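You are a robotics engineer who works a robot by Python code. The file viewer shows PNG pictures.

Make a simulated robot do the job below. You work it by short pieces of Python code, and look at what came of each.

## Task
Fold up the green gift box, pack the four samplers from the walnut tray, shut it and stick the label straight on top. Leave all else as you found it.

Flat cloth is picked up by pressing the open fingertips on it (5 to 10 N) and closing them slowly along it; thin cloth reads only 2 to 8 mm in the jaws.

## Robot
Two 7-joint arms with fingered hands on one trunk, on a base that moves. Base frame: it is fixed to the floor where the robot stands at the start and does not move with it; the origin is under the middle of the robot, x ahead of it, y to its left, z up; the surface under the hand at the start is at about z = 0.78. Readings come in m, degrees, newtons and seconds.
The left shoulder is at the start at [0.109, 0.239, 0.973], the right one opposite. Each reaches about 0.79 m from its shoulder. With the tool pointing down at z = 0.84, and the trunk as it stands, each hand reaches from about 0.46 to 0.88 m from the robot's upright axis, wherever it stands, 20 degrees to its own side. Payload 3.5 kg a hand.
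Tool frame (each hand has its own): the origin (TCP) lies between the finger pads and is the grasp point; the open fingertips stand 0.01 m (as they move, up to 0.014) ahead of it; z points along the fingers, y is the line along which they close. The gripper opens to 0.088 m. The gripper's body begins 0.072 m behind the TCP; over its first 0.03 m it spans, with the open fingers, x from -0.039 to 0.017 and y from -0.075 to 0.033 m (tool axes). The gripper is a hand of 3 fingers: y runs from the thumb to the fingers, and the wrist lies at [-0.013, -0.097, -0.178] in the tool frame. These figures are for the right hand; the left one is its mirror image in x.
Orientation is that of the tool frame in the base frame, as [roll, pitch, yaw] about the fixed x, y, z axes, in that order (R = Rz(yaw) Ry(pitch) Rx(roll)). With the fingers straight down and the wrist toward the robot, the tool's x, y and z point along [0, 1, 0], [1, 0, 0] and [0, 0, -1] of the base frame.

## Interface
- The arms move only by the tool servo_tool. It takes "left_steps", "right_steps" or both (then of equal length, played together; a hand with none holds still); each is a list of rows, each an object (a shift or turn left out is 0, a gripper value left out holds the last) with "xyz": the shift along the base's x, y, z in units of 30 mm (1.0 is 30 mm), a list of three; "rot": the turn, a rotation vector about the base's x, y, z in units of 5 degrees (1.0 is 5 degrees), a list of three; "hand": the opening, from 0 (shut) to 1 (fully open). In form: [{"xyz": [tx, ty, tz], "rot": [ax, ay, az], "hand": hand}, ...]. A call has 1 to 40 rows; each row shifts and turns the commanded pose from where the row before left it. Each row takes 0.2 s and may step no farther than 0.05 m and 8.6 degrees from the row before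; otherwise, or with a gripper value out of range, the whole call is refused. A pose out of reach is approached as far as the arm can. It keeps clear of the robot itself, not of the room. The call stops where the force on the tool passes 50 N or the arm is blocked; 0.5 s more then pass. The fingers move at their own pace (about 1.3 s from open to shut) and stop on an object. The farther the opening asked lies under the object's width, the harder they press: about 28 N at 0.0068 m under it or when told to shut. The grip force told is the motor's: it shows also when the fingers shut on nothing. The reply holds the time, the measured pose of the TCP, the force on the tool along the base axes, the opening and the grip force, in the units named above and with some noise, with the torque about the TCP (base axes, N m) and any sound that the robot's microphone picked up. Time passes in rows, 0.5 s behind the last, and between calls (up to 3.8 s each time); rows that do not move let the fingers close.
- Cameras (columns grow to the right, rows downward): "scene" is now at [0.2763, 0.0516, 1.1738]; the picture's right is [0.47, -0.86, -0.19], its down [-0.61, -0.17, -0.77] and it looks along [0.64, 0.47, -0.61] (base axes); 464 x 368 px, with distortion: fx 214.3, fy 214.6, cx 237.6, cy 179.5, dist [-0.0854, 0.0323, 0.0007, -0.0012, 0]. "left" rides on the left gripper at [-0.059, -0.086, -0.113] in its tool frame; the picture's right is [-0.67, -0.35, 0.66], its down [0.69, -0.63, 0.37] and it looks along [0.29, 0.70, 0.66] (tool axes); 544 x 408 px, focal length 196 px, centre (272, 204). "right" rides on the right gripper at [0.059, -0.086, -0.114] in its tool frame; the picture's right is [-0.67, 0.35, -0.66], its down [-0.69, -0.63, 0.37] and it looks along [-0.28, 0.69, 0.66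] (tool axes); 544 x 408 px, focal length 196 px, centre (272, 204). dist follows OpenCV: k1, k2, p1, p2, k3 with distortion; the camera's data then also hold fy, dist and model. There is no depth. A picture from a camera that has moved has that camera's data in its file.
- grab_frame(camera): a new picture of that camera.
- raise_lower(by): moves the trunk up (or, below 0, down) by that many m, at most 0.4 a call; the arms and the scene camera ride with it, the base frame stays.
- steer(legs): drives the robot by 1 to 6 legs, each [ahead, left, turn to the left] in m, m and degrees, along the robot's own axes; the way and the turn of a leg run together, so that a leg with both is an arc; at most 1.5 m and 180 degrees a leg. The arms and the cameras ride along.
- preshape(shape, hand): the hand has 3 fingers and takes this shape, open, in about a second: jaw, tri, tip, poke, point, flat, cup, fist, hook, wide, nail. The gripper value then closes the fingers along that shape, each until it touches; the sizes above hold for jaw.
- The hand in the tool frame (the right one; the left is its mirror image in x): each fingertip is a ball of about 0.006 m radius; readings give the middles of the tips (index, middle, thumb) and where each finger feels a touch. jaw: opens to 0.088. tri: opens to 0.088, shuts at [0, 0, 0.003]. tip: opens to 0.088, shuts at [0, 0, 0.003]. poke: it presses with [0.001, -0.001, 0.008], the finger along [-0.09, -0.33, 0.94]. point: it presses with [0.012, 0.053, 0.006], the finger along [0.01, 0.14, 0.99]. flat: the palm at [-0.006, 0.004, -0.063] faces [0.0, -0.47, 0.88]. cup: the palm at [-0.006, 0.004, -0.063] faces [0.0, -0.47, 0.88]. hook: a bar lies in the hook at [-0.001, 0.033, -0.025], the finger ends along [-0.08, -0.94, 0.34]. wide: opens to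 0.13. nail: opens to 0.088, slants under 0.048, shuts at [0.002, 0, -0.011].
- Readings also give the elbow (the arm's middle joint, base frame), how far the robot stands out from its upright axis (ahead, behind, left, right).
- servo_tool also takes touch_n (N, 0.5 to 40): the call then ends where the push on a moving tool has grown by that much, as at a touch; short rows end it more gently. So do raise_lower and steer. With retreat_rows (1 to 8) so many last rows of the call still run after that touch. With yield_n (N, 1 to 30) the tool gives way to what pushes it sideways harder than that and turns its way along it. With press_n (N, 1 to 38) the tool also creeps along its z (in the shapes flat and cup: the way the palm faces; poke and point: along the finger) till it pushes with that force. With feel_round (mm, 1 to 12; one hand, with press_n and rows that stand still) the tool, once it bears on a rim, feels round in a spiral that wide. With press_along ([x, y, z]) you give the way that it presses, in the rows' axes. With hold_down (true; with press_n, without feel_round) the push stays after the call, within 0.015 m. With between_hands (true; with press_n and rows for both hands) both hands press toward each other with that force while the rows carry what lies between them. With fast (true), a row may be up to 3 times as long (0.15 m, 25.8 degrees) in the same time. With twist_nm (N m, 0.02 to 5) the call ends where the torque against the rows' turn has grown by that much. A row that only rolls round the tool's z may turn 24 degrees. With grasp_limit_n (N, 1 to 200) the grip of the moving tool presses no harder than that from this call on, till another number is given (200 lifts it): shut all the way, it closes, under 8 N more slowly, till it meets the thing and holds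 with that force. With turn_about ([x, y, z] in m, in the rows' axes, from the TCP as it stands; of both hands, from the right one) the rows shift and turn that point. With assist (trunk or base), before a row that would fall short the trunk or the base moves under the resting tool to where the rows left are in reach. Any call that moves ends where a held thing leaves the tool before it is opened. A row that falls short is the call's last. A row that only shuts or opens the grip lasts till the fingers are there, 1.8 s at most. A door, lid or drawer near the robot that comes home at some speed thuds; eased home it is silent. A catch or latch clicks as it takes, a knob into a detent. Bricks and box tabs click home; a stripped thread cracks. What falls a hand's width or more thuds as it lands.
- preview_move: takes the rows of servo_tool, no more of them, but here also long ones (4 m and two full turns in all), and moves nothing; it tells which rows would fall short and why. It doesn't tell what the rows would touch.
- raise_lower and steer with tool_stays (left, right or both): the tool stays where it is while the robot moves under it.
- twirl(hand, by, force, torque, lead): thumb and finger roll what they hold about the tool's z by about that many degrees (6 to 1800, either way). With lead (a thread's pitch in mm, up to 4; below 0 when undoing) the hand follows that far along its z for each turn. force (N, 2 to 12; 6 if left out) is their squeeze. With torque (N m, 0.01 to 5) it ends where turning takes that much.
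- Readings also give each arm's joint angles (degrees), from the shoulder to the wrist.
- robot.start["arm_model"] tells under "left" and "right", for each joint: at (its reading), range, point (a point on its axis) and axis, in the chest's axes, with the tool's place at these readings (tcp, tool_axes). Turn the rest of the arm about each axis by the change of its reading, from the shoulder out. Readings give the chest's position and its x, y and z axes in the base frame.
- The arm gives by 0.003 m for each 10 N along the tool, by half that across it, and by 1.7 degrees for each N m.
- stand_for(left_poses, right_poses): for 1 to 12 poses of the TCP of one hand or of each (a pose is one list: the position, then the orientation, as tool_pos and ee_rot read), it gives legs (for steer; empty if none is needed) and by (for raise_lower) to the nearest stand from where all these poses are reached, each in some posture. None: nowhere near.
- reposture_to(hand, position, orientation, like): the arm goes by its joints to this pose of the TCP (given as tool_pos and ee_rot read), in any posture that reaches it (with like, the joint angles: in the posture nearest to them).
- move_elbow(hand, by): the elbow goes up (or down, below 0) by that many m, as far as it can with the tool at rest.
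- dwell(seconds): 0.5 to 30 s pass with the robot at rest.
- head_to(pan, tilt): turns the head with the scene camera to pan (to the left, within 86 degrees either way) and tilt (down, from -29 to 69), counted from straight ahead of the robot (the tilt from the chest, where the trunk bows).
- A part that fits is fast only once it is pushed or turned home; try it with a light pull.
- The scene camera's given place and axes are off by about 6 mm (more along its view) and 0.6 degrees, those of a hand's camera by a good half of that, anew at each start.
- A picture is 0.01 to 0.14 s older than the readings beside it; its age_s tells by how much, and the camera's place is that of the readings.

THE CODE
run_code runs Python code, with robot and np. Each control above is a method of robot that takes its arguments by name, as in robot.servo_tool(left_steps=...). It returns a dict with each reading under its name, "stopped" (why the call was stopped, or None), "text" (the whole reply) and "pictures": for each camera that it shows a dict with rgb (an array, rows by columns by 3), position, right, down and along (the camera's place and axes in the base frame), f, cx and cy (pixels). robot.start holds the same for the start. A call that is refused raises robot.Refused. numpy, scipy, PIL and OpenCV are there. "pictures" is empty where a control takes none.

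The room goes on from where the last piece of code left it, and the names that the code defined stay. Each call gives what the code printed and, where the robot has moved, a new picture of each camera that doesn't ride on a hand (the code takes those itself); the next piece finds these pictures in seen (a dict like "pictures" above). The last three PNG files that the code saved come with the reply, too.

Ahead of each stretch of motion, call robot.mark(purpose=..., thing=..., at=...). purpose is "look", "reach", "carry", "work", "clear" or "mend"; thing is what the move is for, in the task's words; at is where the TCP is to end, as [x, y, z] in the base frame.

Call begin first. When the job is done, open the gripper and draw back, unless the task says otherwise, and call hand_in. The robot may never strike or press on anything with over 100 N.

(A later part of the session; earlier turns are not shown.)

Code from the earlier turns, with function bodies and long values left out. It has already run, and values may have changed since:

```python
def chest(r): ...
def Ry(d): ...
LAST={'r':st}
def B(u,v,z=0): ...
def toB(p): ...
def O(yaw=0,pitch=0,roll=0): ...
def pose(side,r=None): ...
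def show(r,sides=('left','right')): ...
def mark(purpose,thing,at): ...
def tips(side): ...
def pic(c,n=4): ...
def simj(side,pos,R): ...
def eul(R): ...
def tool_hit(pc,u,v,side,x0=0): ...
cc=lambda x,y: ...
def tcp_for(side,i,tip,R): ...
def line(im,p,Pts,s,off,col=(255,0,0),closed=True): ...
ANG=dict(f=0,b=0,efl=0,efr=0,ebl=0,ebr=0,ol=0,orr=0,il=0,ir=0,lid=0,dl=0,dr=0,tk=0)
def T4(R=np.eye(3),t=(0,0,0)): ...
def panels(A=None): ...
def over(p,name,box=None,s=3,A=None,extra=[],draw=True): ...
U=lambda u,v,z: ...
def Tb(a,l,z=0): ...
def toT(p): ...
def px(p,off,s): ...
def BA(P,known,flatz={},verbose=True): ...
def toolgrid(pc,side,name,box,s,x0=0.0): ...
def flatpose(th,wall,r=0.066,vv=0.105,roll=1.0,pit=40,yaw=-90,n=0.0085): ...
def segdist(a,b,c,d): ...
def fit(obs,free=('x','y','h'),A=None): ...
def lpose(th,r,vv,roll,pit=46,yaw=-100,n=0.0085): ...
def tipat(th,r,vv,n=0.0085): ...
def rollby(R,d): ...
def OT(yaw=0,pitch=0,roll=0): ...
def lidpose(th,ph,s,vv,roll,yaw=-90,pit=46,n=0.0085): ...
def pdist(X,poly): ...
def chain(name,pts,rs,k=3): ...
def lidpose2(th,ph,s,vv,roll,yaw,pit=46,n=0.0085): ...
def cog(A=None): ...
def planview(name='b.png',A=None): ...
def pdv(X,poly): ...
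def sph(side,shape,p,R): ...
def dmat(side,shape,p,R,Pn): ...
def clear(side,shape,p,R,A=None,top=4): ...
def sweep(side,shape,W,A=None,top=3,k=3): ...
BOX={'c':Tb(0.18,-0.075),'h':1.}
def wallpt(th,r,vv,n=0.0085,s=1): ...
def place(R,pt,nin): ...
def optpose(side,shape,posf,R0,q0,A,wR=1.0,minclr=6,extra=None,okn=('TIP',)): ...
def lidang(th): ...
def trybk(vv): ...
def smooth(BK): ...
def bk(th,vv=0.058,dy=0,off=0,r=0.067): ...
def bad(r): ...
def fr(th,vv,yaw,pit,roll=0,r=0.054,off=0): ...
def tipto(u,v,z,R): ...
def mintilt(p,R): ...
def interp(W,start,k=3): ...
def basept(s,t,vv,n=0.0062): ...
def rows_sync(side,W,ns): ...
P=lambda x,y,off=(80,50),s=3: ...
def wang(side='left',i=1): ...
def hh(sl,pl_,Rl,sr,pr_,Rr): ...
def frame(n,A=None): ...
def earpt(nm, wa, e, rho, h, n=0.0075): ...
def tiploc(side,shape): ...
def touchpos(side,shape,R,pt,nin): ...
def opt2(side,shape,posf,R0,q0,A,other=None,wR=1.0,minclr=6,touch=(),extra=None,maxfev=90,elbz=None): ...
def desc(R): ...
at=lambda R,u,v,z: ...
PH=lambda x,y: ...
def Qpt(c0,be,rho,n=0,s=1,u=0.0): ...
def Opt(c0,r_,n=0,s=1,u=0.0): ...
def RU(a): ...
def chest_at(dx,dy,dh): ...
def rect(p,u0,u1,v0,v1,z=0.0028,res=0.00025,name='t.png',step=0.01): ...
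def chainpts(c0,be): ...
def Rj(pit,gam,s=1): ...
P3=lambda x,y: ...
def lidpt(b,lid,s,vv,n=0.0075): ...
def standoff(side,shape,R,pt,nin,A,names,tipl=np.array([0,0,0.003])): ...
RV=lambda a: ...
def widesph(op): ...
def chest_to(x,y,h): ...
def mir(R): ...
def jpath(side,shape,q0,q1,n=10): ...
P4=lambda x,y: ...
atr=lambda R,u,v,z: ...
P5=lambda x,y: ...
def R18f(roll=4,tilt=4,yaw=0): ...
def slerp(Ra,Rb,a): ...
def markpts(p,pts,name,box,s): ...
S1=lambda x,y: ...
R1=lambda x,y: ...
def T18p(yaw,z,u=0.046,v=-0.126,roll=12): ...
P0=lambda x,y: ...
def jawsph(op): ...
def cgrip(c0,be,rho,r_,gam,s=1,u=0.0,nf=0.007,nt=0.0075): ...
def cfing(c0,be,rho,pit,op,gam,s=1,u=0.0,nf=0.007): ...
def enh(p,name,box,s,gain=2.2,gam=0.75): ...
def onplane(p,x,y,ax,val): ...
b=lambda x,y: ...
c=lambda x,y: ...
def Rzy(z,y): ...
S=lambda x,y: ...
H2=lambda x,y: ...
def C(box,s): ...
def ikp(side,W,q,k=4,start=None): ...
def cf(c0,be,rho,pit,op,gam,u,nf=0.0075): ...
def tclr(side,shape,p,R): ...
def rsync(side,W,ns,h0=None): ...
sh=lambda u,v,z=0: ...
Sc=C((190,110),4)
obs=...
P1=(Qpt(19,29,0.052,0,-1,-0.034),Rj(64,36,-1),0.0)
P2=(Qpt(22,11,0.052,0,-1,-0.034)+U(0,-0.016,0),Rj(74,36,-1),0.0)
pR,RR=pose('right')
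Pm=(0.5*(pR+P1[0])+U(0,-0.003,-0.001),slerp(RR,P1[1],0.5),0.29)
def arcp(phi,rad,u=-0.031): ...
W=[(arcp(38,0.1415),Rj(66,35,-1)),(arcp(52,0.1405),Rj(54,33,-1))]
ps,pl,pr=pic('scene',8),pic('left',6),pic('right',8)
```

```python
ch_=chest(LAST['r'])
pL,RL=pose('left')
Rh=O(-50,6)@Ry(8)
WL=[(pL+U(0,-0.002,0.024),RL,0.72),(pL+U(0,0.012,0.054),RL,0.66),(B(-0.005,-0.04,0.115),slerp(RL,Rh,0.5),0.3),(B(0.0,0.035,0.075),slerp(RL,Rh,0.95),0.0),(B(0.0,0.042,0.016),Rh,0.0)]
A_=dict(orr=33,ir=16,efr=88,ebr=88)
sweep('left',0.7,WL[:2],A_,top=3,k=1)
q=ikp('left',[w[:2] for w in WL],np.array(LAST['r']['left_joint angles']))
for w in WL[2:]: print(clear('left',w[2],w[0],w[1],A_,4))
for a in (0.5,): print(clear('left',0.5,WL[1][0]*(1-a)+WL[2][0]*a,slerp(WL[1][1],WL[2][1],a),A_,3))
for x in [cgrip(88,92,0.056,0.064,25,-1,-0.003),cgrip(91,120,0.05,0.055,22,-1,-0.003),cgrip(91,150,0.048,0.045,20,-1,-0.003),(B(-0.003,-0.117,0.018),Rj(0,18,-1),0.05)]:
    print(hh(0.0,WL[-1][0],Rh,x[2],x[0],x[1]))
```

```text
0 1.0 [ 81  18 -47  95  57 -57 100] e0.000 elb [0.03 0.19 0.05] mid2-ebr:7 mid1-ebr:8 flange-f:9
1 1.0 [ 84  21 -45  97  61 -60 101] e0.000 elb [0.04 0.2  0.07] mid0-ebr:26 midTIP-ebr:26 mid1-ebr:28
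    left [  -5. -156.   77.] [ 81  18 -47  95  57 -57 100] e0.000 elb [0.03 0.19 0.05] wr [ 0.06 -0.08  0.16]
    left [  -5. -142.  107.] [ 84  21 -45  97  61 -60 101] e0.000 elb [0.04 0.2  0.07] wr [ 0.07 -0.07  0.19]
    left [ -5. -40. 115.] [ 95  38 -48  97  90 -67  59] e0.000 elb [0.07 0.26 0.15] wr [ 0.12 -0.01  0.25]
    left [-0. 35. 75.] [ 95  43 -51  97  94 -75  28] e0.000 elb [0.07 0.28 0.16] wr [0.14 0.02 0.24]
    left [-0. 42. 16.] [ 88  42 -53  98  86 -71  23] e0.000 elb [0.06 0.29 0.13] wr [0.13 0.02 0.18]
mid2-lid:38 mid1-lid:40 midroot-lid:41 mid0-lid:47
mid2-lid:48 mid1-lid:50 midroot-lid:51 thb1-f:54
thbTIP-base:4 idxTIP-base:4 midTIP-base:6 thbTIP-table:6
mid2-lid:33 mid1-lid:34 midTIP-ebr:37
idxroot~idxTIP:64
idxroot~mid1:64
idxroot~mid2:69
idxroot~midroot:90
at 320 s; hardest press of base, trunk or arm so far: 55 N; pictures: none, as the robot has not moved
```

```python
nl=[2,2,5,5,4]
WRb=[(arcp(36,0.1405),Rj(66,35,-1)),(arcp(33,0.140),Rj(69,35,-1))]
rr_=rsync('right',WRb,[4,2]); rr_+=[{'xyz':[0,0,0]}]*(sum(nl)-len(rr_))
mark('reach','green gift box: base',WL[-1][0])
r=show(robot.servo_tool(left_steps=rsync('left',WL,nl),right_steps=rr_))
mark('work','green gift box: base',B(0,0.042,0.01))
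r=show(robot.servo_tool(left_steps=[sh(0,0)]*6,press_n=24,press_along=[0,0,-1],hold_down=True))
print(tips('left'),tips('right'))
ANG.update(orr=27,ir=16,efr=87,ebr=87)
ps,pl,pr=pic('scene',8),pic('left',6),pic('right',8)
over(pl,'l.png',None,2);over(pr,'r.png',None,2);over(ps,'s.png',(190,110,460,310),4)
```

```text
t 323.9 stopped: None
  left box [-1.5 41.5 14.9] F [ 0.  -0.5  2. ] open 0.0001 grip 28.4 q [88.1, 42.0, -52.6, 98.6, 86.9, -71.5, 23.8] elb [0.3245, 0.9379, 0.9056]
  right box [ -31.5 -237.1   80.5] F [ 0.1  1.6 -1.5] open 0.0041 grip 16.3 q [12.6, 23.8, 32.2, 123.7, 133.4, -59.3, -58.5] elb [0.0254, 0.2252, 0.6896]
  | right_touch: [[0.0024, 0.0002, 0.002], [-0.0094, 0.0028, 0.0023], [0.0012, -0.0019, 0.0028]]
  | left joints allow a turn about the tool's z of: [130.0, -100.0]
  | right joints allow a turn about the tool's z of: [40.0, -190.0]
  | hardest press of base, trunk or arm so far: 55 N
  | stops so far: 2, the hardest at 51 N
t 325.2 stopped: None
  left box [-1.6 41.5 11.4] F [ 1.6 -3.4 23.8] open 0.0001 grip 27.9 q [87.3, 41.7, -52.6, 98.3, 86.1, -70.6, 23.2] elb [0.3225, 0.9349, 0.9003]
  right box [ -31.8 -235.2   79.3] F [ 0.9  5.8 -4.6] open 0.004 grip 16.4 q [12.8, 23.6, 31.8, 123.4, 133.1, -59.4, -58.7] elb [0.0292, 0.2272, 0.6889]
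  | left_mean force: [0.0, -3.64, 16.9]
  | left_still pressing with: 24
  | left_touch: [[-0.0064, -0.0018, 0.0022], -, -]
  | right_mean force: [2.06, 4.93, -4.64]
  | right_touch: [[0.0032, 0.0009, 0.0009], [-0.0101, 0.0022, 0.002], [0.0017, -0.0019, 0.0022]]
  | left joints allow a turn about the tool's z of: [250.0, -100.0]
  | hardest press of base, trunk or arm so far: 55 N
  | stops so far: 2, the hardest at 51 N
[[-7.9 41.4  9.4]
 [ 6.2 45.7 10.8]
 [ 0.9 42.2 11.3]] [[ -33.1 -230.4   81.5]
 [ -22.8 -235.5   86.2]
 [ -31.2 -236.6   73.8]]
at 325 s; hardest press of base, trunk or arm so far: 55 N; pictures: scene, l.png, r.png, s.png
```

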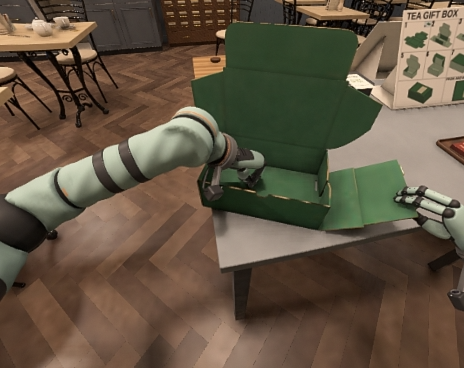

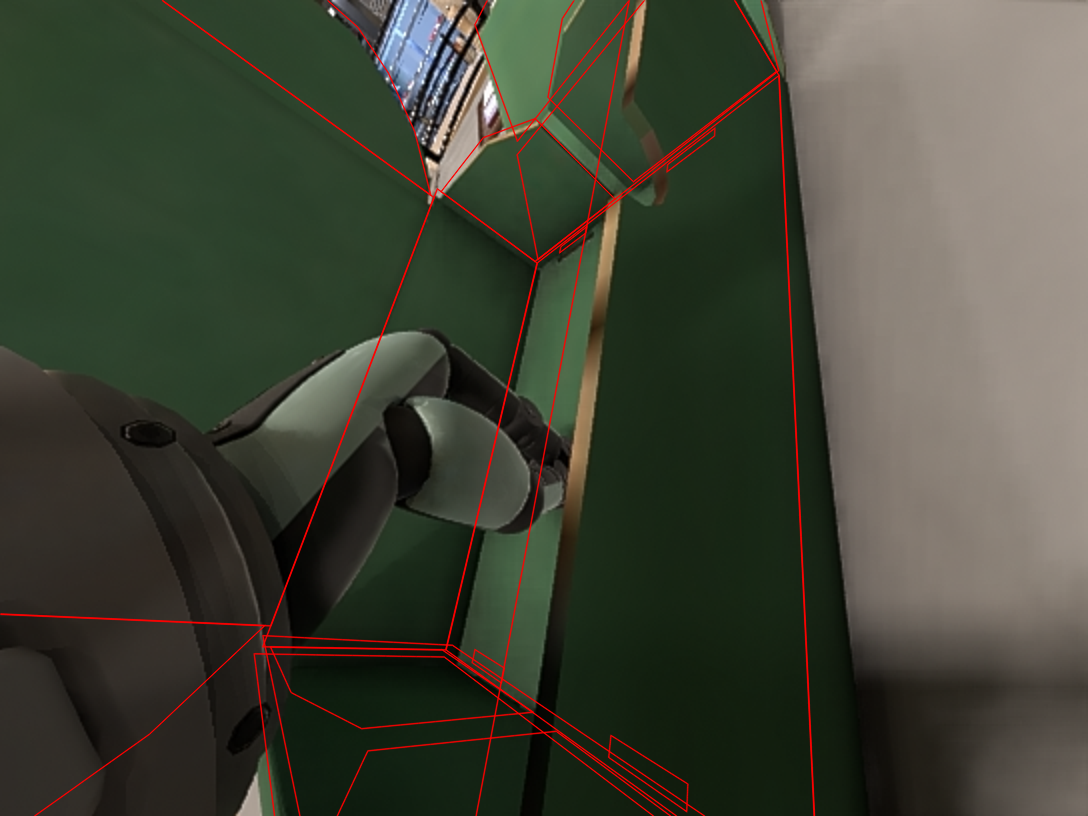

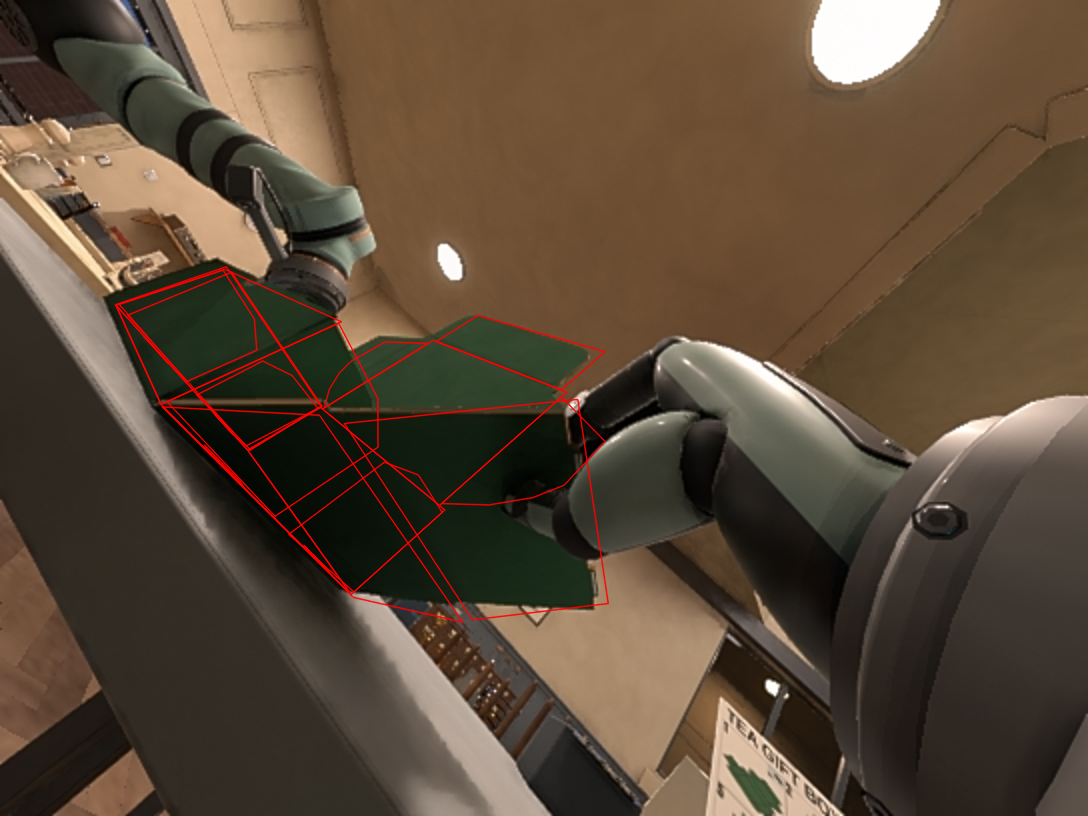

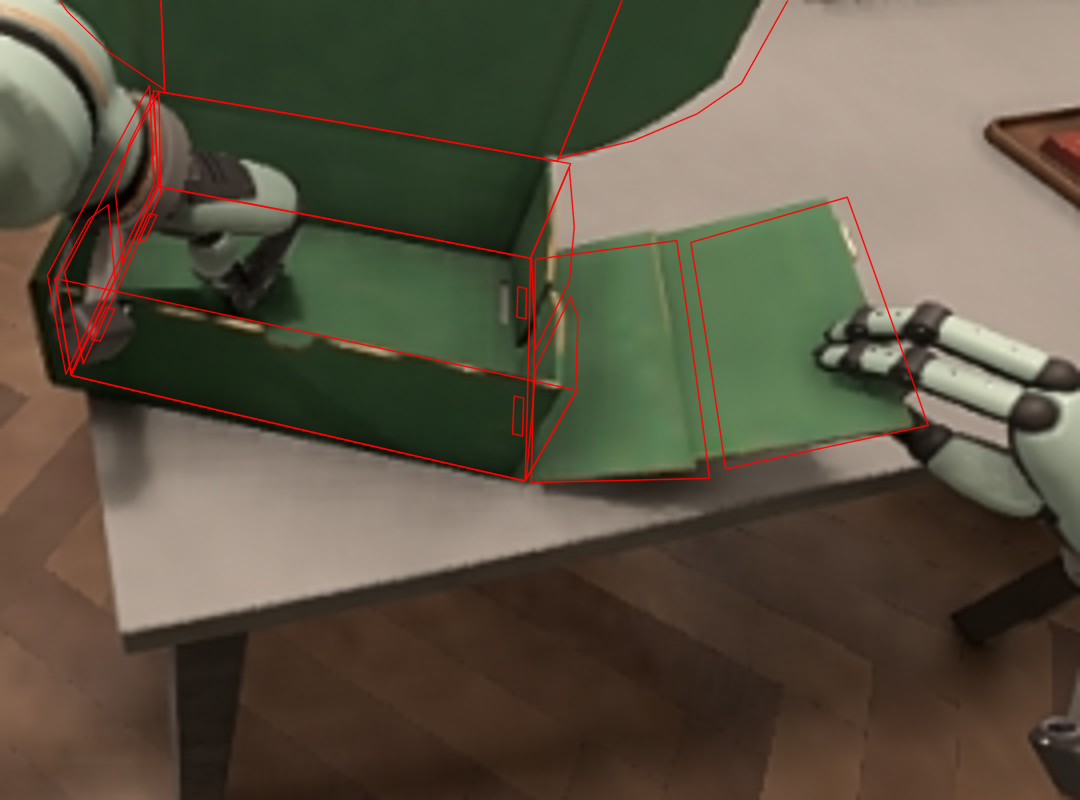

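```python
Sc=C((190,110),4)
obs=[(ps,*Sc(30,286),'ol',1),(ps,*Sc(52,383),'ol',0),(ps,*Sc(517,480),'base',0),(ps,*Sc(511,260),'base',3),(ps,*Sc(563,388),'f',1),(ps,*Sc(697,470),'or',1),(ps,*Sc(828,203),'ir',2),(ps,*Sc(722,77),'dr',3),
(pl,*H2(783,82),'base',0),(pl,*H2(540,268),'base',3),(pl,*H2(860,700),'base',(0,1)),(pl,*H2(565,560),'f',(1,2)),
(pr,*H2(566,412),'ir',1),(pr,*H2(592,608),'ir',2),(pr,*H2(157,402),'or',0),(pr,*H2(322,407),'or',1),(pr,*H2(352,593),'or',3),(pr,*H2(106,295),'ol',0)]
fit(obs,('x','y','h','orr','ir','f'))
print(np.round(toT(BOX['c']),3),tips('right'),tips('left'))
ch_=chest(LAST['r'])
A0=dict(orr=29,ir=8)
RG=[(Qpt(30,6,0.060,0,-1,-0.034),Rj(69,35,-1),0.28),(Qpt(29,8,0.108,0.002,-1,-0.05),Rj(76,36,-1),0.28),(Qpt(29,8,0.098,0.036,-1,-0.055),Rj(86,38,-1),0.25),cf(29,8,0.060,88,0.25,38,-0.042,0.011)]
for w in RG: print(np.round(toB(w[0])*1000),clear('right',w[2],w[0],w[1],A0,3),tclr('right',w[2],w[0],w[1]))
for i in range(3): print(i,clear('right',0.27,(RG[i][0]+RG[i+1][0])/2,slerp(RG[i][1],RG[i+1][1],.5),A0,2))
CG=[((42,32),cf(42,32,0.055,82,0.4,36,-0.032)),((56,52),cf(56,52,0.054,68,0.62,32,-0.018))]
for c_,b_,rho,r_,g_ in [(68,68,0.054,0.062,30),(78,80,0.055,0.064,28),(88,92,0.056,0.064,25)]:
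    x=cgrip(c_,b_,rho,r_,g_,-1,-0.008); CG.append(((c_,b_),x[:3])); print(x[3],x[2])
for (c_,b_),w in CG: print(c_,b_,np.round(toB(w[0])*1000),clear('right',w[2],w[0],w[1],dict(orr=c_,ir=b_),4),tclr('right',w[2],w[0],w[1]))
q=ikp('right',[w[:2] for w in RG]+[w[:2] for _,w in CG],np.array(LAST['r']['right_joint angles']))
```

```text
{'x': 496.9, 'y': 549.4, 'h': -12.9, 'orr': 29.1, 'ir': 7.0, 'f': 90.9} res [0.1 0.6 0.6 1.2 0.6 0.1 1.5 0.7 1.6 3.3 2.6 0.1 1.5 1.8 1.2 1.  4.9 2.1]
[ 0.152 -0.121  0.001] [[ -35.5 -236.4   81.5]
 [ -25.3 -241.8   86.2]
 [ -33.8 -242.6   73.8]] [[-1.5 34.4  9.4]
 [12.7 38.3 10.8]
 [ 7.3 34.9 11.3]]
[ -34. -243.   80.] midTIP-ir:10 thbTIP-ir:11 mid0-ir:11 thb1-table:54
[ -50. -283.  107.] thbTIP-ir:22 thb0-ir:27 idxTIP-ir:31 thbTIP-table:82
[ -55. -295.   74.] idxTIP-ir:26 idx0-ir:30 midTIP-ir:35 thbTIP-table:53
[ -45. -251.   54.] idxTIP-ir:3 idx0-ir:3 idx1-ir:3 thb1-table:25
0 thbTIP-ir:11 idxTIP-ir:13
1 idxTIP-ir:24 idx0-ir:28
2 idxTIP-ir:8 idx0-ir:10
61.50106625357484 0.7304753408417327
40.868327617377616 0.7064175006381084
21.173411501798853 0.6907148963221496
42 32 [ -35. -210.   88.] idxTIP-ir:-2 idx0-ir:1 midTIP-ir:6 idx1-ir:6 flange-table:45
56 52 [ -21. -170.   97.] idxTIP-ir:-3 idx0-ir:1 midTIP-ir:5 mid0-ir:9 flange-table:52
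68 68 [ -11. -134.   91.] idxTIP-ir:-3 thbTIP-or:1 idx0-ir:1 thb0-or:3 wrist-table:49
78 80 [ -11. -115.   88.] idxTIP-ir:-3 thbTIP-or:1 idx0-ir:1 thb0-or:2 thbTIP-table:56
88 92 [-11. -97.  80.] idxTIP-ir:-3 thbTIP-or:1 thb0-or:2 idx0-ir:2 thbTIP-table:59
    right [ -34. -243.   80.] [ 14  25  32 121 136 -61 -59] e0.000 elb [-0.37 -0.35 -0.09] wr [-0.14 -0.45  0.05]
    right [ -50. -283.  107.] [ 11  24  39 122 145 -62 -58] e0.000 elb [-0.39 -0.34 -0.09] wr [-0.17 -0.47  0.05]
    right [ -55. -295.   74.] [ 11  13  39 117 153 -68 -65] e0.000 elb [-0.39 -0.29 -0.11] wr [-0.18 -0.46 -0.01]
    right [ -45. -251.   54.] [ 13   7  34 116 148 -67 -69] e0.000 elb [-0.37 -0.26 -0.12] wr [-0.15 -0.43 -0.04]
    right [ -35. -210.   88.] [ 16  12  28 122 135 -58 -63] e0.000 elb [-0.35 -0.28 -0.11] wr [-0.12 -0.41  0.01]
    right [ -21. -170.   97.] [ 21  25  22 124 120 -54 -51] e0.000 elb [-0.33 -0.35 -0.09] wr [-0.09 -0.4   0.07]
    right [ -11. -134.   91.] [ 26  29  15 123 111 -52 -45] e0.000 elb [-0.3  -0.36 -0.08] wr [-0.06 -0.38  0.08]
    right [ -11. -115.   88.] [ 34  45   7 126  97 -59 -23] e0.000 elb [-0.27 -0.43 -0.02] wr [-0.05 -0.35  0.15]
    right [-11. -97.  80.] [ 49  57  -7 125  95 -72  -6] e0.000 elb [-0.21 -0.46  0.05] wr [-0.02 -0.31  0.2 ]
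at 325 s; hardest press of base, trunk or arm so far: 55 N; pictures: none, as the robot has not moved
```

```python
mark('reach','green gift box: right side wall',RG[-1][0])
r=show(robot.servo_tool(right_steps=rsync('right',RG,[2,3,2,3])))
W=[w for _,w in CG[:2]]
mark('work','green gift box: right side wall',W[-1][0])
r=show(robot.servo_tool(right_steps=rsync('right',W,[6,5])))
print(tips('right'))
ANG.update(orr=56,ir=52,efr=88,ebr=88)
ps,pl,pr=pic('scene',8),pic('left',6),pic('right',8)
over(pr,'r.png',None,2);over(ps,'s.png',(190,110,460,310),4)
```

```text
t 328.8 stopped: None
  left box [ 4.9 34.2 11.3] F [ 1.9 -3.  24.8] open 0.0001 grip 28.0 q [87.2, 41.6, -52.6, 98.1, 86.1, -70.5, 23.0] elb [0.3225, 0.9357, 0.8991]
  right box [ -44.1 -254.5   54.6] F [ 0.1 -0.1 -0.9] open 0.022 grip 0.0 q [13.3, 7.0, 34.6, 116.2, 148.4, -67.1, -68.5] elb [0.0157, 0.3085, 0.6653]
  | left_still pressing with: 24
  | left_touch: [[-0.0053, -0.0022, 0.0032], -, -]
  | right joints allow a turn about the tool's z of: [80.0, -190.0]
  | hardest press of base, trunk or arm so far: 55 N
  | stops so far: 2, the hardest at 51 N
t 331.4 stopped: None
  left box [ 4.9 34.2 11.3] F [ 2.6 -2.7 24.4] open 0.0001 grip 28.0 q [87.3, 41.6, -52.6, 98.2, 86.1, -70.6, 23.1] elb [0.3225, 0.9357, 0.8991]
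  right box [ -24.4 -168.6   95.6] F [-0.2 -0.2  0.3] open 0.0543 grip 0.1 q [21.3, 24.1, 21.9, 124.6, 120.2, -54.4, -50.8] elb [0.079, 0.2322, 0.6894]
  | left_still pressing with: 24
  | left_touch: [[-0.005, -0.0022, 0.0028], -, -]
  | right joints allow a turn about the tool's z of: [60.0, -200.0]
  | hardest press of base, trunk or arm so far: 55 N
  | stops so far: 2, the hardest at 51 N
[[ -27.5 -151.9  124. ]
 [ -15.5 -158.2  127. ]
 [ -22.8 -179.1   62.5]]
at 331 s; hardest press of base, trunk or arm so far: 55 N; pictures: scene, r.png, s.png
```

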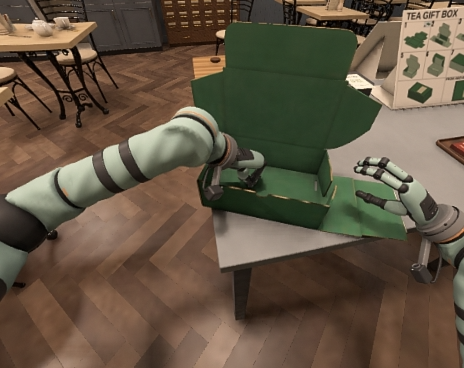

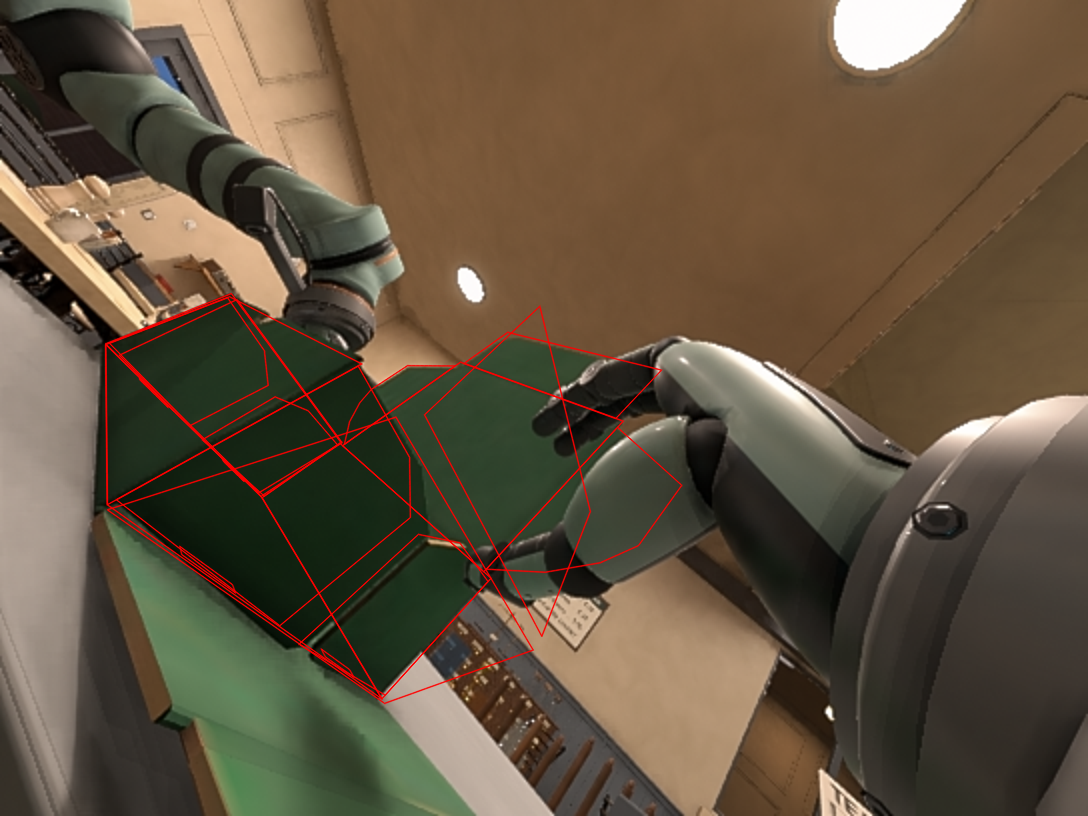

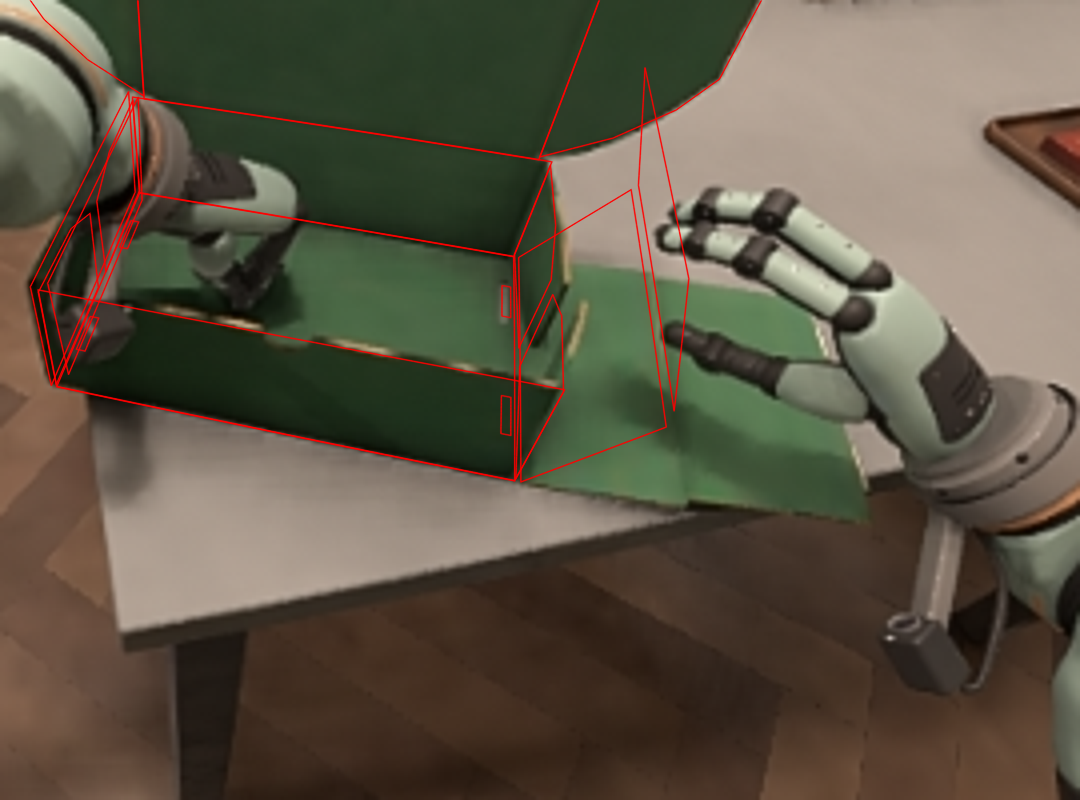

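```python
obs=[(ps,*Sc(30,286),'ol',1),(ps,*Sc(52,383),'ol',0),(ps,*Sc(517,480),'base',0),(ps,*Sc(513,257),'base',3),(ps,*Sc(561,388),'f',1),(ps,*Sc(686,507),'or',1),(ps,*Sc(868,520),'ir',1),(ps,*Sc(585,301),'efr',2),(ps,*Sc(536,347),'ebr',1),
(pr,*H2(100,518),'or',0),(pr,*H2(165,713),'or',1),(pr,*H2(190,727),'ir',0),(pr,*H2(225,812),'ir',(0,1)),(pr,*H2(385,697),'or',3),(pr,*H2(470,812),'or',(2,3)),(pr,*H2(106,343),'ol',0),(pr,*H2(292,645),'efr',1),(pr,*H2(428,538),'ebr',2)]
ANG.update(orr=8,ir=0,efr=77,ebr=77)
fit(obs,('x','y','h','orr','ir','f','efr','ebr'))
c0_,b0_=ANG['orr'],ANG['ir']
pR,RR=pose('right')
PG=[(B(-0.075,-0.27,0.085),Rj(78,38,-1),0.45),(Qpt(c0_,b0_,0.098,0,-1,-0.085)+[0,0,0.006],Rj(88,42,-1),0.33),(Qpt(c0_,b0_,0.059,0,-1,-0.050)+[0,0,0.002],Rj(88,42,-1),0.25),(Qpt(c0_+1,b0_,0.059,0,-1,-0.050),Rj(88,42,-1),0.0)]
for w in PG: print(np.round(toB(w[0])*1000),clear('right',w[2],w[0],w[1],None,4),tclr('right',w[2],w[0],w[1]))
sweep('right',0.45,[w[:2] for w in PG[:3]],None,top=2,k=2)
```

```text
{'x': 497.1, 'y': 550.0, 'h': -13.2, 'orr': 5.4, 'ir': 1.1, 'f': 89.4, 'efr': 74.8, 'ebr': 81.0} res [ 0.7  0.8  1.4  0.3  1.2  0.1  1.7  0.7  1.   6.5  2.8 12.   0.5  2.6  0.   0.3  0.4  2.3]
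[ -75. -270.   85.] thb0-ir:34 thbTIP-ir:34 thb1-ir:36 thb2-ir:51 thbTIP-table:60
[ -85. -303.   27.] thbTIP-ir:21 thb0-ir:27 idxTIP-ir:30 midTIP-ir:32 thbTIP-table:45
[ -50. -264.   18.] thbTIP-table:-3 thb0-table:2 thbTIP-ir:9 thb0-ir:11 thbTIP-table:-3
[ -50. -264.   19.] thbTIP-ir:-3 thb0-ir:1 midTIP-ir:1 idxTIP-ir:2 thb0-table:6
0 0.5 [ 13  20  29 126 131 -58 -57] e0.000 elb [-0.37 -0.32 -0.1 ] thb1-ir:44 thb0-ir:44
0 1.0 [  7  15  37 126 144 -63 -62] e0.000 elb [-0.41 -0.3  -0.1 ] thb0-ir:34 thbTIP-ir:34
1 0.5 [  6   9  38 122 151 -68 -68] e0.000 elb [-0.41 -0.27 -0.11] thbTIP-ir:8 thb0-ir:13
1 1.0 [  5   5  39 116 158 -74 -72] e0.000 elb [-0.42 -0.24 -0.11] thbTIP-ir:24 thb0-ir:29
2 0.5 [  8   4  37 115 154 -73 -73] e0.000 elb [-0.4  -0.24 -0.11] thbTIP-ir:16 thb0-ir:17
2 1.0 [ 11   3  35 113 151 -71 -75] e0.000 elb [-0.38 -0.24 -0.12] thbTIP-table:-4 thb0-table:2
at 331 s; hardest press of base, trunk or arm so far: 55 N; pictures: none, as the robot has not moved
```

```python
PG=[(B(-0.085,-0.285,0.085),Rj(78,38,-1),0.4),(Qpt(c0_,b0_,0.098,0,-1,-0.092)+[0,0,0.004],Rj(88,42,-1),0.28),(Qpt(c0_,b0_,0.062,0,-1,-0.055)+[0,0,0.007],Rj(88,42,-1),0.25),(Qpt(c0_+4,b0_,0.062,0,-1,-0.055),Rj(88,42,-1),0.0)]
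for w in PG: print(np.round(toB(w[0])*1000),clear('right',w[2],w[0],w[1],None,4),tclr('right',w[2],w[0],w[1]))
mark('mend','green gift box: right side wall',PG[-1][0])
r=show(robot.servo_tool(right_steps=rsync('right',PG+[PG[-1]],[5,4,4,3,1]),grasp_limit_n=18))
print(tips('right'))
pr=pic('right',4); over(pr,'r0.png',None,2)
if r['right_grip_force']>8 and r['right_touch'] if 'right_touch' in r else False:
    W=[(arcp(20,0.1462,-0.055),Rj(82,41,-1)),(arcp(35,0.1445,-0.055),Rj(72,39,-1)),(arcp(50,0.142,-0.055),Rj(58,36,-1))]
    mark('work','green gift box: right side wall',W[-1][0])
    r=show(robot.servo_tool(right_steps=rsync('right',W,[4,5,5]),touch_n=8))
    print(tips('right'))
ANG.update(orr=40,ir=22,efr=87,ebr=87)
ps,pl,pr=pic('scene',8),pic('left',6),pic('right',8)
over(pr,'r.png',None,2);over(ps,'s.png',(190,110,460,310),4)
```

```text
[ -85. -285.   85.] thbTIP-ir:38 thb0-ir:40 thb1-ir:46 thb2-ir:64 thbTIP-table:70
[ -92. -303.   25.] thbTIP-ir:25 idxTIP-ir:31 midTIP-ir:31 thb0-ir:31 thbTIP-table:51
[ -55. -267.   24.] thbTIP-ir:4 thbTIP-table:4 thb0-ir:6 thb0-table:9 thbTIP-table:4
[ -55. -266.   27.] thb0-ir:-7 thbTIP-ir:-4 thb1-ir:0 midTIP-ir:9 thb0-table:15
t 335.3 stopped: None
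  left box [ 4.7 33.6 11.3] F [ 1.2 -3.1 24.1] open 0.0001 grip 27.6 q [87.2, 41.6, -52.7, 98.1, 86.1, -70.5, 23.0] elb [0.3225, 0.9357, 0.8991]
  right box [ -53.4 -266.    27.6] F [ 0.6 -0.8 -0.1] open 0.0 grip 15.4 q [10.7, 2.5, 36.4, 115.3, 149.5, -70.6, -72.1] elb [-0.0039, 0.3303, 0.6631]
  | left_still pressing with: 24
  | left_touch: [[-0.0051, -0.0017, 0.0032], -, -]
  | right_touch: [[0.0045, -0.0012, 0.0034], [-0.0101, 0.001, 0.0046], [0.0011, -0.0026, 0.0046]]
  | right joints allow a turn about the tool's z of: [60.0, -180.0]
  | hardest press of base, trunk or arm so far: 55 N
  | stops so far: 2, the hardest at 51 N
[[ -54.3 -259.8   32. ]
 [ -43.5 -269.3   32.4]
 [ -50.7 -264.7   18.9]]
t 339.8 stopped: None
  left box [ 4.7 33.5 11.1] F [ 1.7 -2.7 23.8] open 0.0001 grip 28.1 q [87.2, 41.6, -52.7, 98.0, 86.1, -70.5, 22.9] elb [0.3246, 0.9337, 0.8998]
  right box [ -54.6 -213.6  111.9] F [-0.9 -2.5  1.7] open 0.0 grip 18.2 q [13.3, 32.9, 30.1, 134.0, 118.1, -55.0, -43.2] elb [0.036, 0.1864, 0.7131]
  | left_still pressing with: 24
  | left_touch: [[-0.0054, -0.0029, 0.0032], -, -]
  | right_touch: [[0.0043, -0.0002, 0.0026], [-0.0109, 0.0029, 0.0031], [-0.0028, -0.0015, 0.0028]]
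  | right joints allow a turn about the tool's z of: [30.0, -180.0]
  | hardest press of base, trunk or arm so far: 55 N
  | stops so far: 2, the hardest at 51 N
[[ -56.7 -208.   112.2]
 [ -44.2 -212.7  118.3]
 [ -51.2 -215.9  106.6]]
at 340 s; hardest press of base, trunk or arm so far: 55 N; pictures: scene, r0.png, r.png, s.png
```

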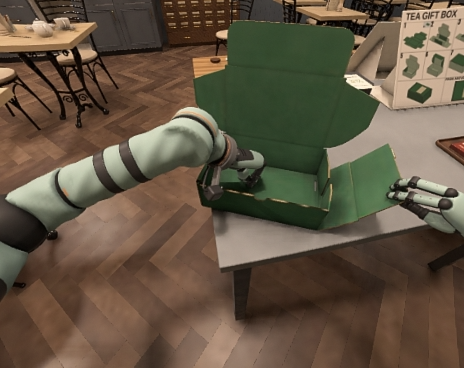

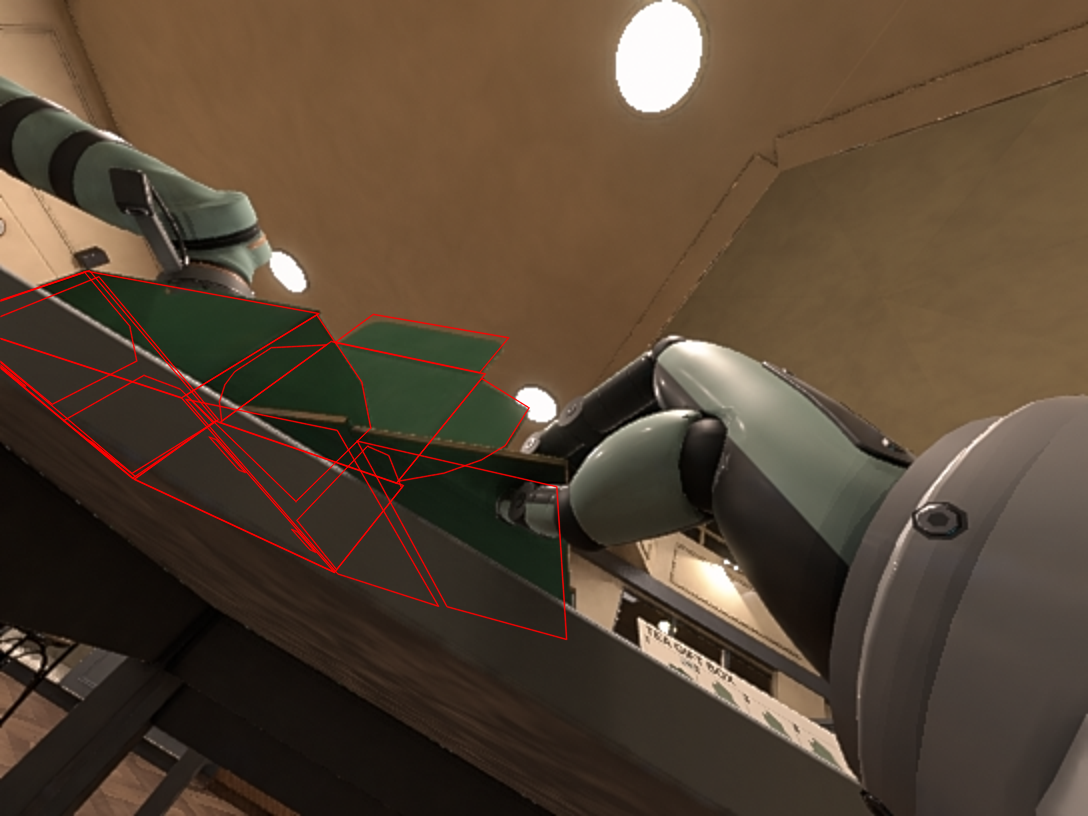

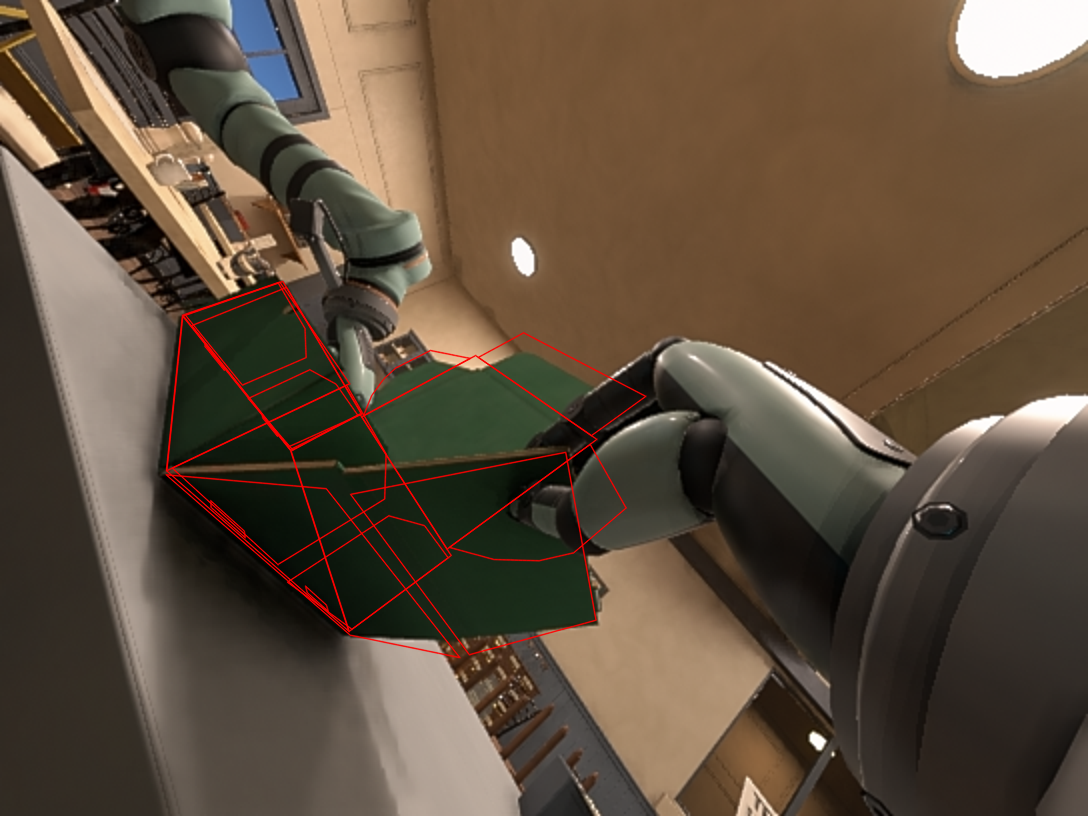

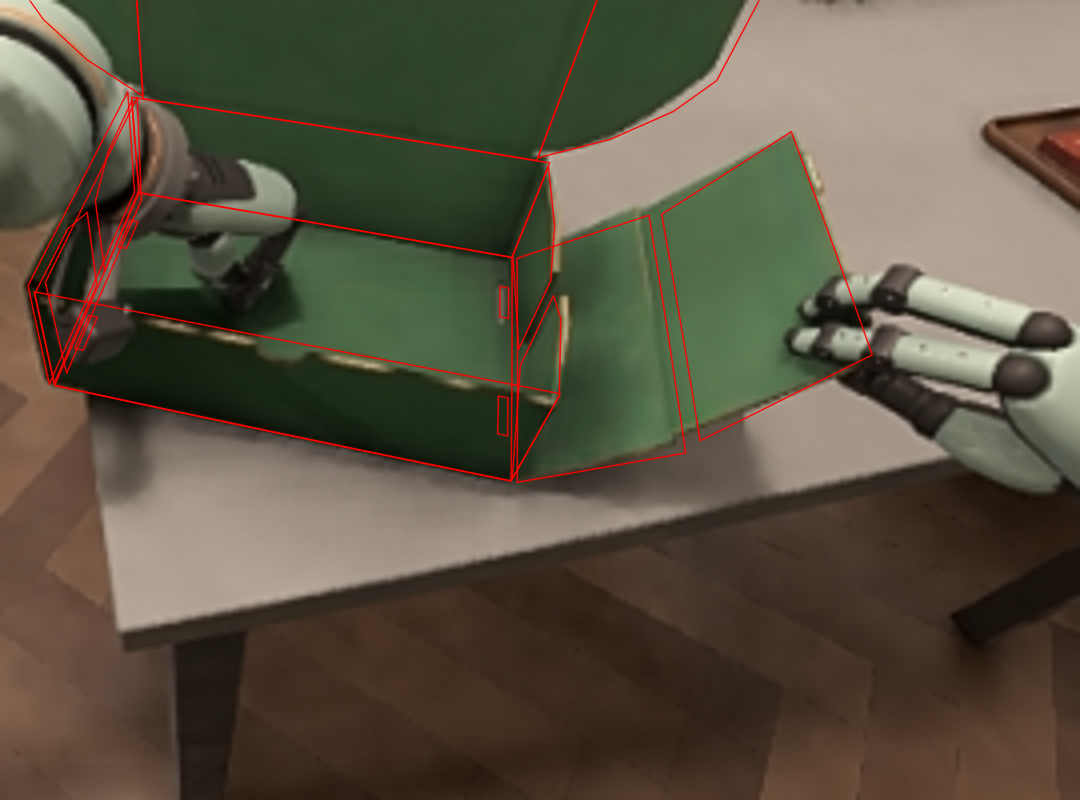

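```python
ch_=chest(LAST['r'])
Wu=[(arcp(66,0.143,-0.055),Rj(46,30,-1)),(arcp(82,0.143,-0.055),Rj(31,24,-1)),(arcp(97,0.1425,-0.055),Rj(16,20,-1))]
Wd=[(arcp(80,0.143,-0.055),Rj(33,24,-1)),(arcp(65,0.1435,-0.055),Rj(47,28,-1)),(arcp(53,0.144,-0.055),Rj(57,30,-1))]
q=ikp('right',Wu+Wd,np.array(LAST['r']['right_joint angles']))
print(clear('right',0.0,*Wu[-1],dict(orr=88,ir=22),6),hh(0.0,*pose('left'),0.0,*Wu[-1]))
```

```text
right [ -55. -179.  132.] [ 21  50  23 135 110 -56 -25] e0.000 elb [-0.34 -0.45 -0.01] wr [-0.12 -0.39  0.18]
    right [ -55. -141.  143.] [ 38  68   9 133 108 -60  -7] e0.000 elb [-0.28 -0.5   0.08] wr [-0.08 -0.35  0.24]
    right [ -55. -104.  143.] [ 65  74 -15 129 109 -71   7] e0.000 elb [-0.21 -0.49  0.15] wr [-0.04 -0.3   0.28]
    right [ -55. -146.  143.] [ 34  69  11 132 109 -56 -11] e0.000 elb [-0.29 -0.5   0.08] wr [-0.09 -0.36  0.23]
    right [ -55. -182.  132.] [ 20  53  23 133 114 -53 -28] e0.000 elb [-0.34 -0.46  0.  ] wr [-0.12 -0.4   0.17]
    right [ -55. -208.  117.] [ 15  40  28 131 123 -54 -42] e0.000 elb [-0.37 -0.41 -0.04] wr [-0.14 -0.42  0.12]
mid0-ir:-3 mid1-ir:-3 midTIP-ir:-2 thbTIP-ir:-2 idx1-ir:-1 idx0-ir:-1 idxroot~midTIP:119
at 340 s; hardest press of base, trunk or arm so far: 55 N; pictures: none, as the robot has not moved
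```

```python
Wu=[(arcp(66,0.143,-0.055),Rj(41,30,-1)),(arcp(82,0.143,-0.055),Rj(24,25,-1)),(arcp(97,0.1425,-0.055),Rj(8,22,-1))]
Wd=[(arcp(80,0.143,-0.055),Rj(27,25,-1)),(arcp(65,0.1435,-0.055),Rj(43,28,-1)),(arcp(54,0.144,-0.055),Rj(54,30,-1))]
mark('work','green gift box: right side wall',Wu[-1][0])
r=show(robot.servo_tool(right_steps=rsync('right',Wu,[3,3,4])))
pr1=pic('right',4);ps1=pic('scene',4)
mark('work','green gift box: right side wall',Wd[-1][0])
r=show(robot.servo_tool(right_steps=rsync('right',Wd+[Wd[-1]+(0.35,)],[3,3,3,2],0.0)))
print(tips('right'))
ANG.update(orr=48,ir=6,efr=85,ebr=85,f=87,b=88)
ps,pl,pr=pic('scene',8),pic('left',6),pic('right',8)
over(pr1,'r1.png',None,2,A=dict(orr=88,ir=22));over(pr,'r.png',None,2);over(ps,'s.png',(190,110,460,310),4)
```

```text
t 342.3 stopped: None
  left box [ 4.5 33.3 11.1] F [-0.1 -2.3 24.4] open 0.0001 grip 27.7 q [87.2, 41.7, -52.7, 98.3, 86.0, -70.6, 23.2] elb [0.3239, 0.933, 0.9019]
  right box [ -53.9 -104.8  143.8] F [ 3.6 -2.2  1.6] open 0.0 grip 18.2 q [74.9, 75.5, -22.4, 129.3, 110.6, -79.3, 12.6] elb [0.2345, 0.1212, 0.9608]
  | left_still pressing with: 24
  | left_touch: [[-0.0045, -0.0025, 0.0032], -, -]
  | right_touch: [[0.0056, -0.0009, 0.0022], [-0.008, 0.002, 0.0014], [-0.0006, -0.0029, 0.0035]]
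  | right joints allow a turn about the tool's z of: [50.0, -90.0]
  | hardest press of base, trunk or arm so far: 55 N
  | stops so far: 2, the hardest at 51 N
t 345.9 stopped: None
  left box [ 4.2 33.3 11. ] F [ 1.1 -2.  23.3] open 0.0001 grip 28.2 q [87.3, 41.7, -52.7, 98.2, 86.1, -70.7, 23.2] elb [0.3245, 0.9356, 0.9018]
  right box [ -55.2 -204.2  117. ] F [-0.4  0.2  0.8] open 0.0317 grip 0.0 q [14.5, 42.9, 27.9, 132.1, 122.1, -54.1, -39.4] elb [0.054, 0.1468, 0.7456]
  | left_mean force: [-0.27, -2.62, 23.09]
  | left_still pressing with: 24
  | left_touch: [[-0.0047, -0.0031, 0.0032], -, -]
  | right_mean force: [-0.1, -0.11, 0.01]
  | right joints allow a turn about the tool's z of: [30.0, -190.0]
  | hardest press of base, trunk or arm so far: 55 N
  | stops so far: 2, the hardest at 51 N
[[ -59.8 -187.5  131. ]
 [ -45.9 -193.4  135.4]
 [ -54.1 -216.1   97.1]]
at 346 s; hardest press of base, trunk or arm so far: 55 N; pictures: scene, r1.png, r.png, s.png
```

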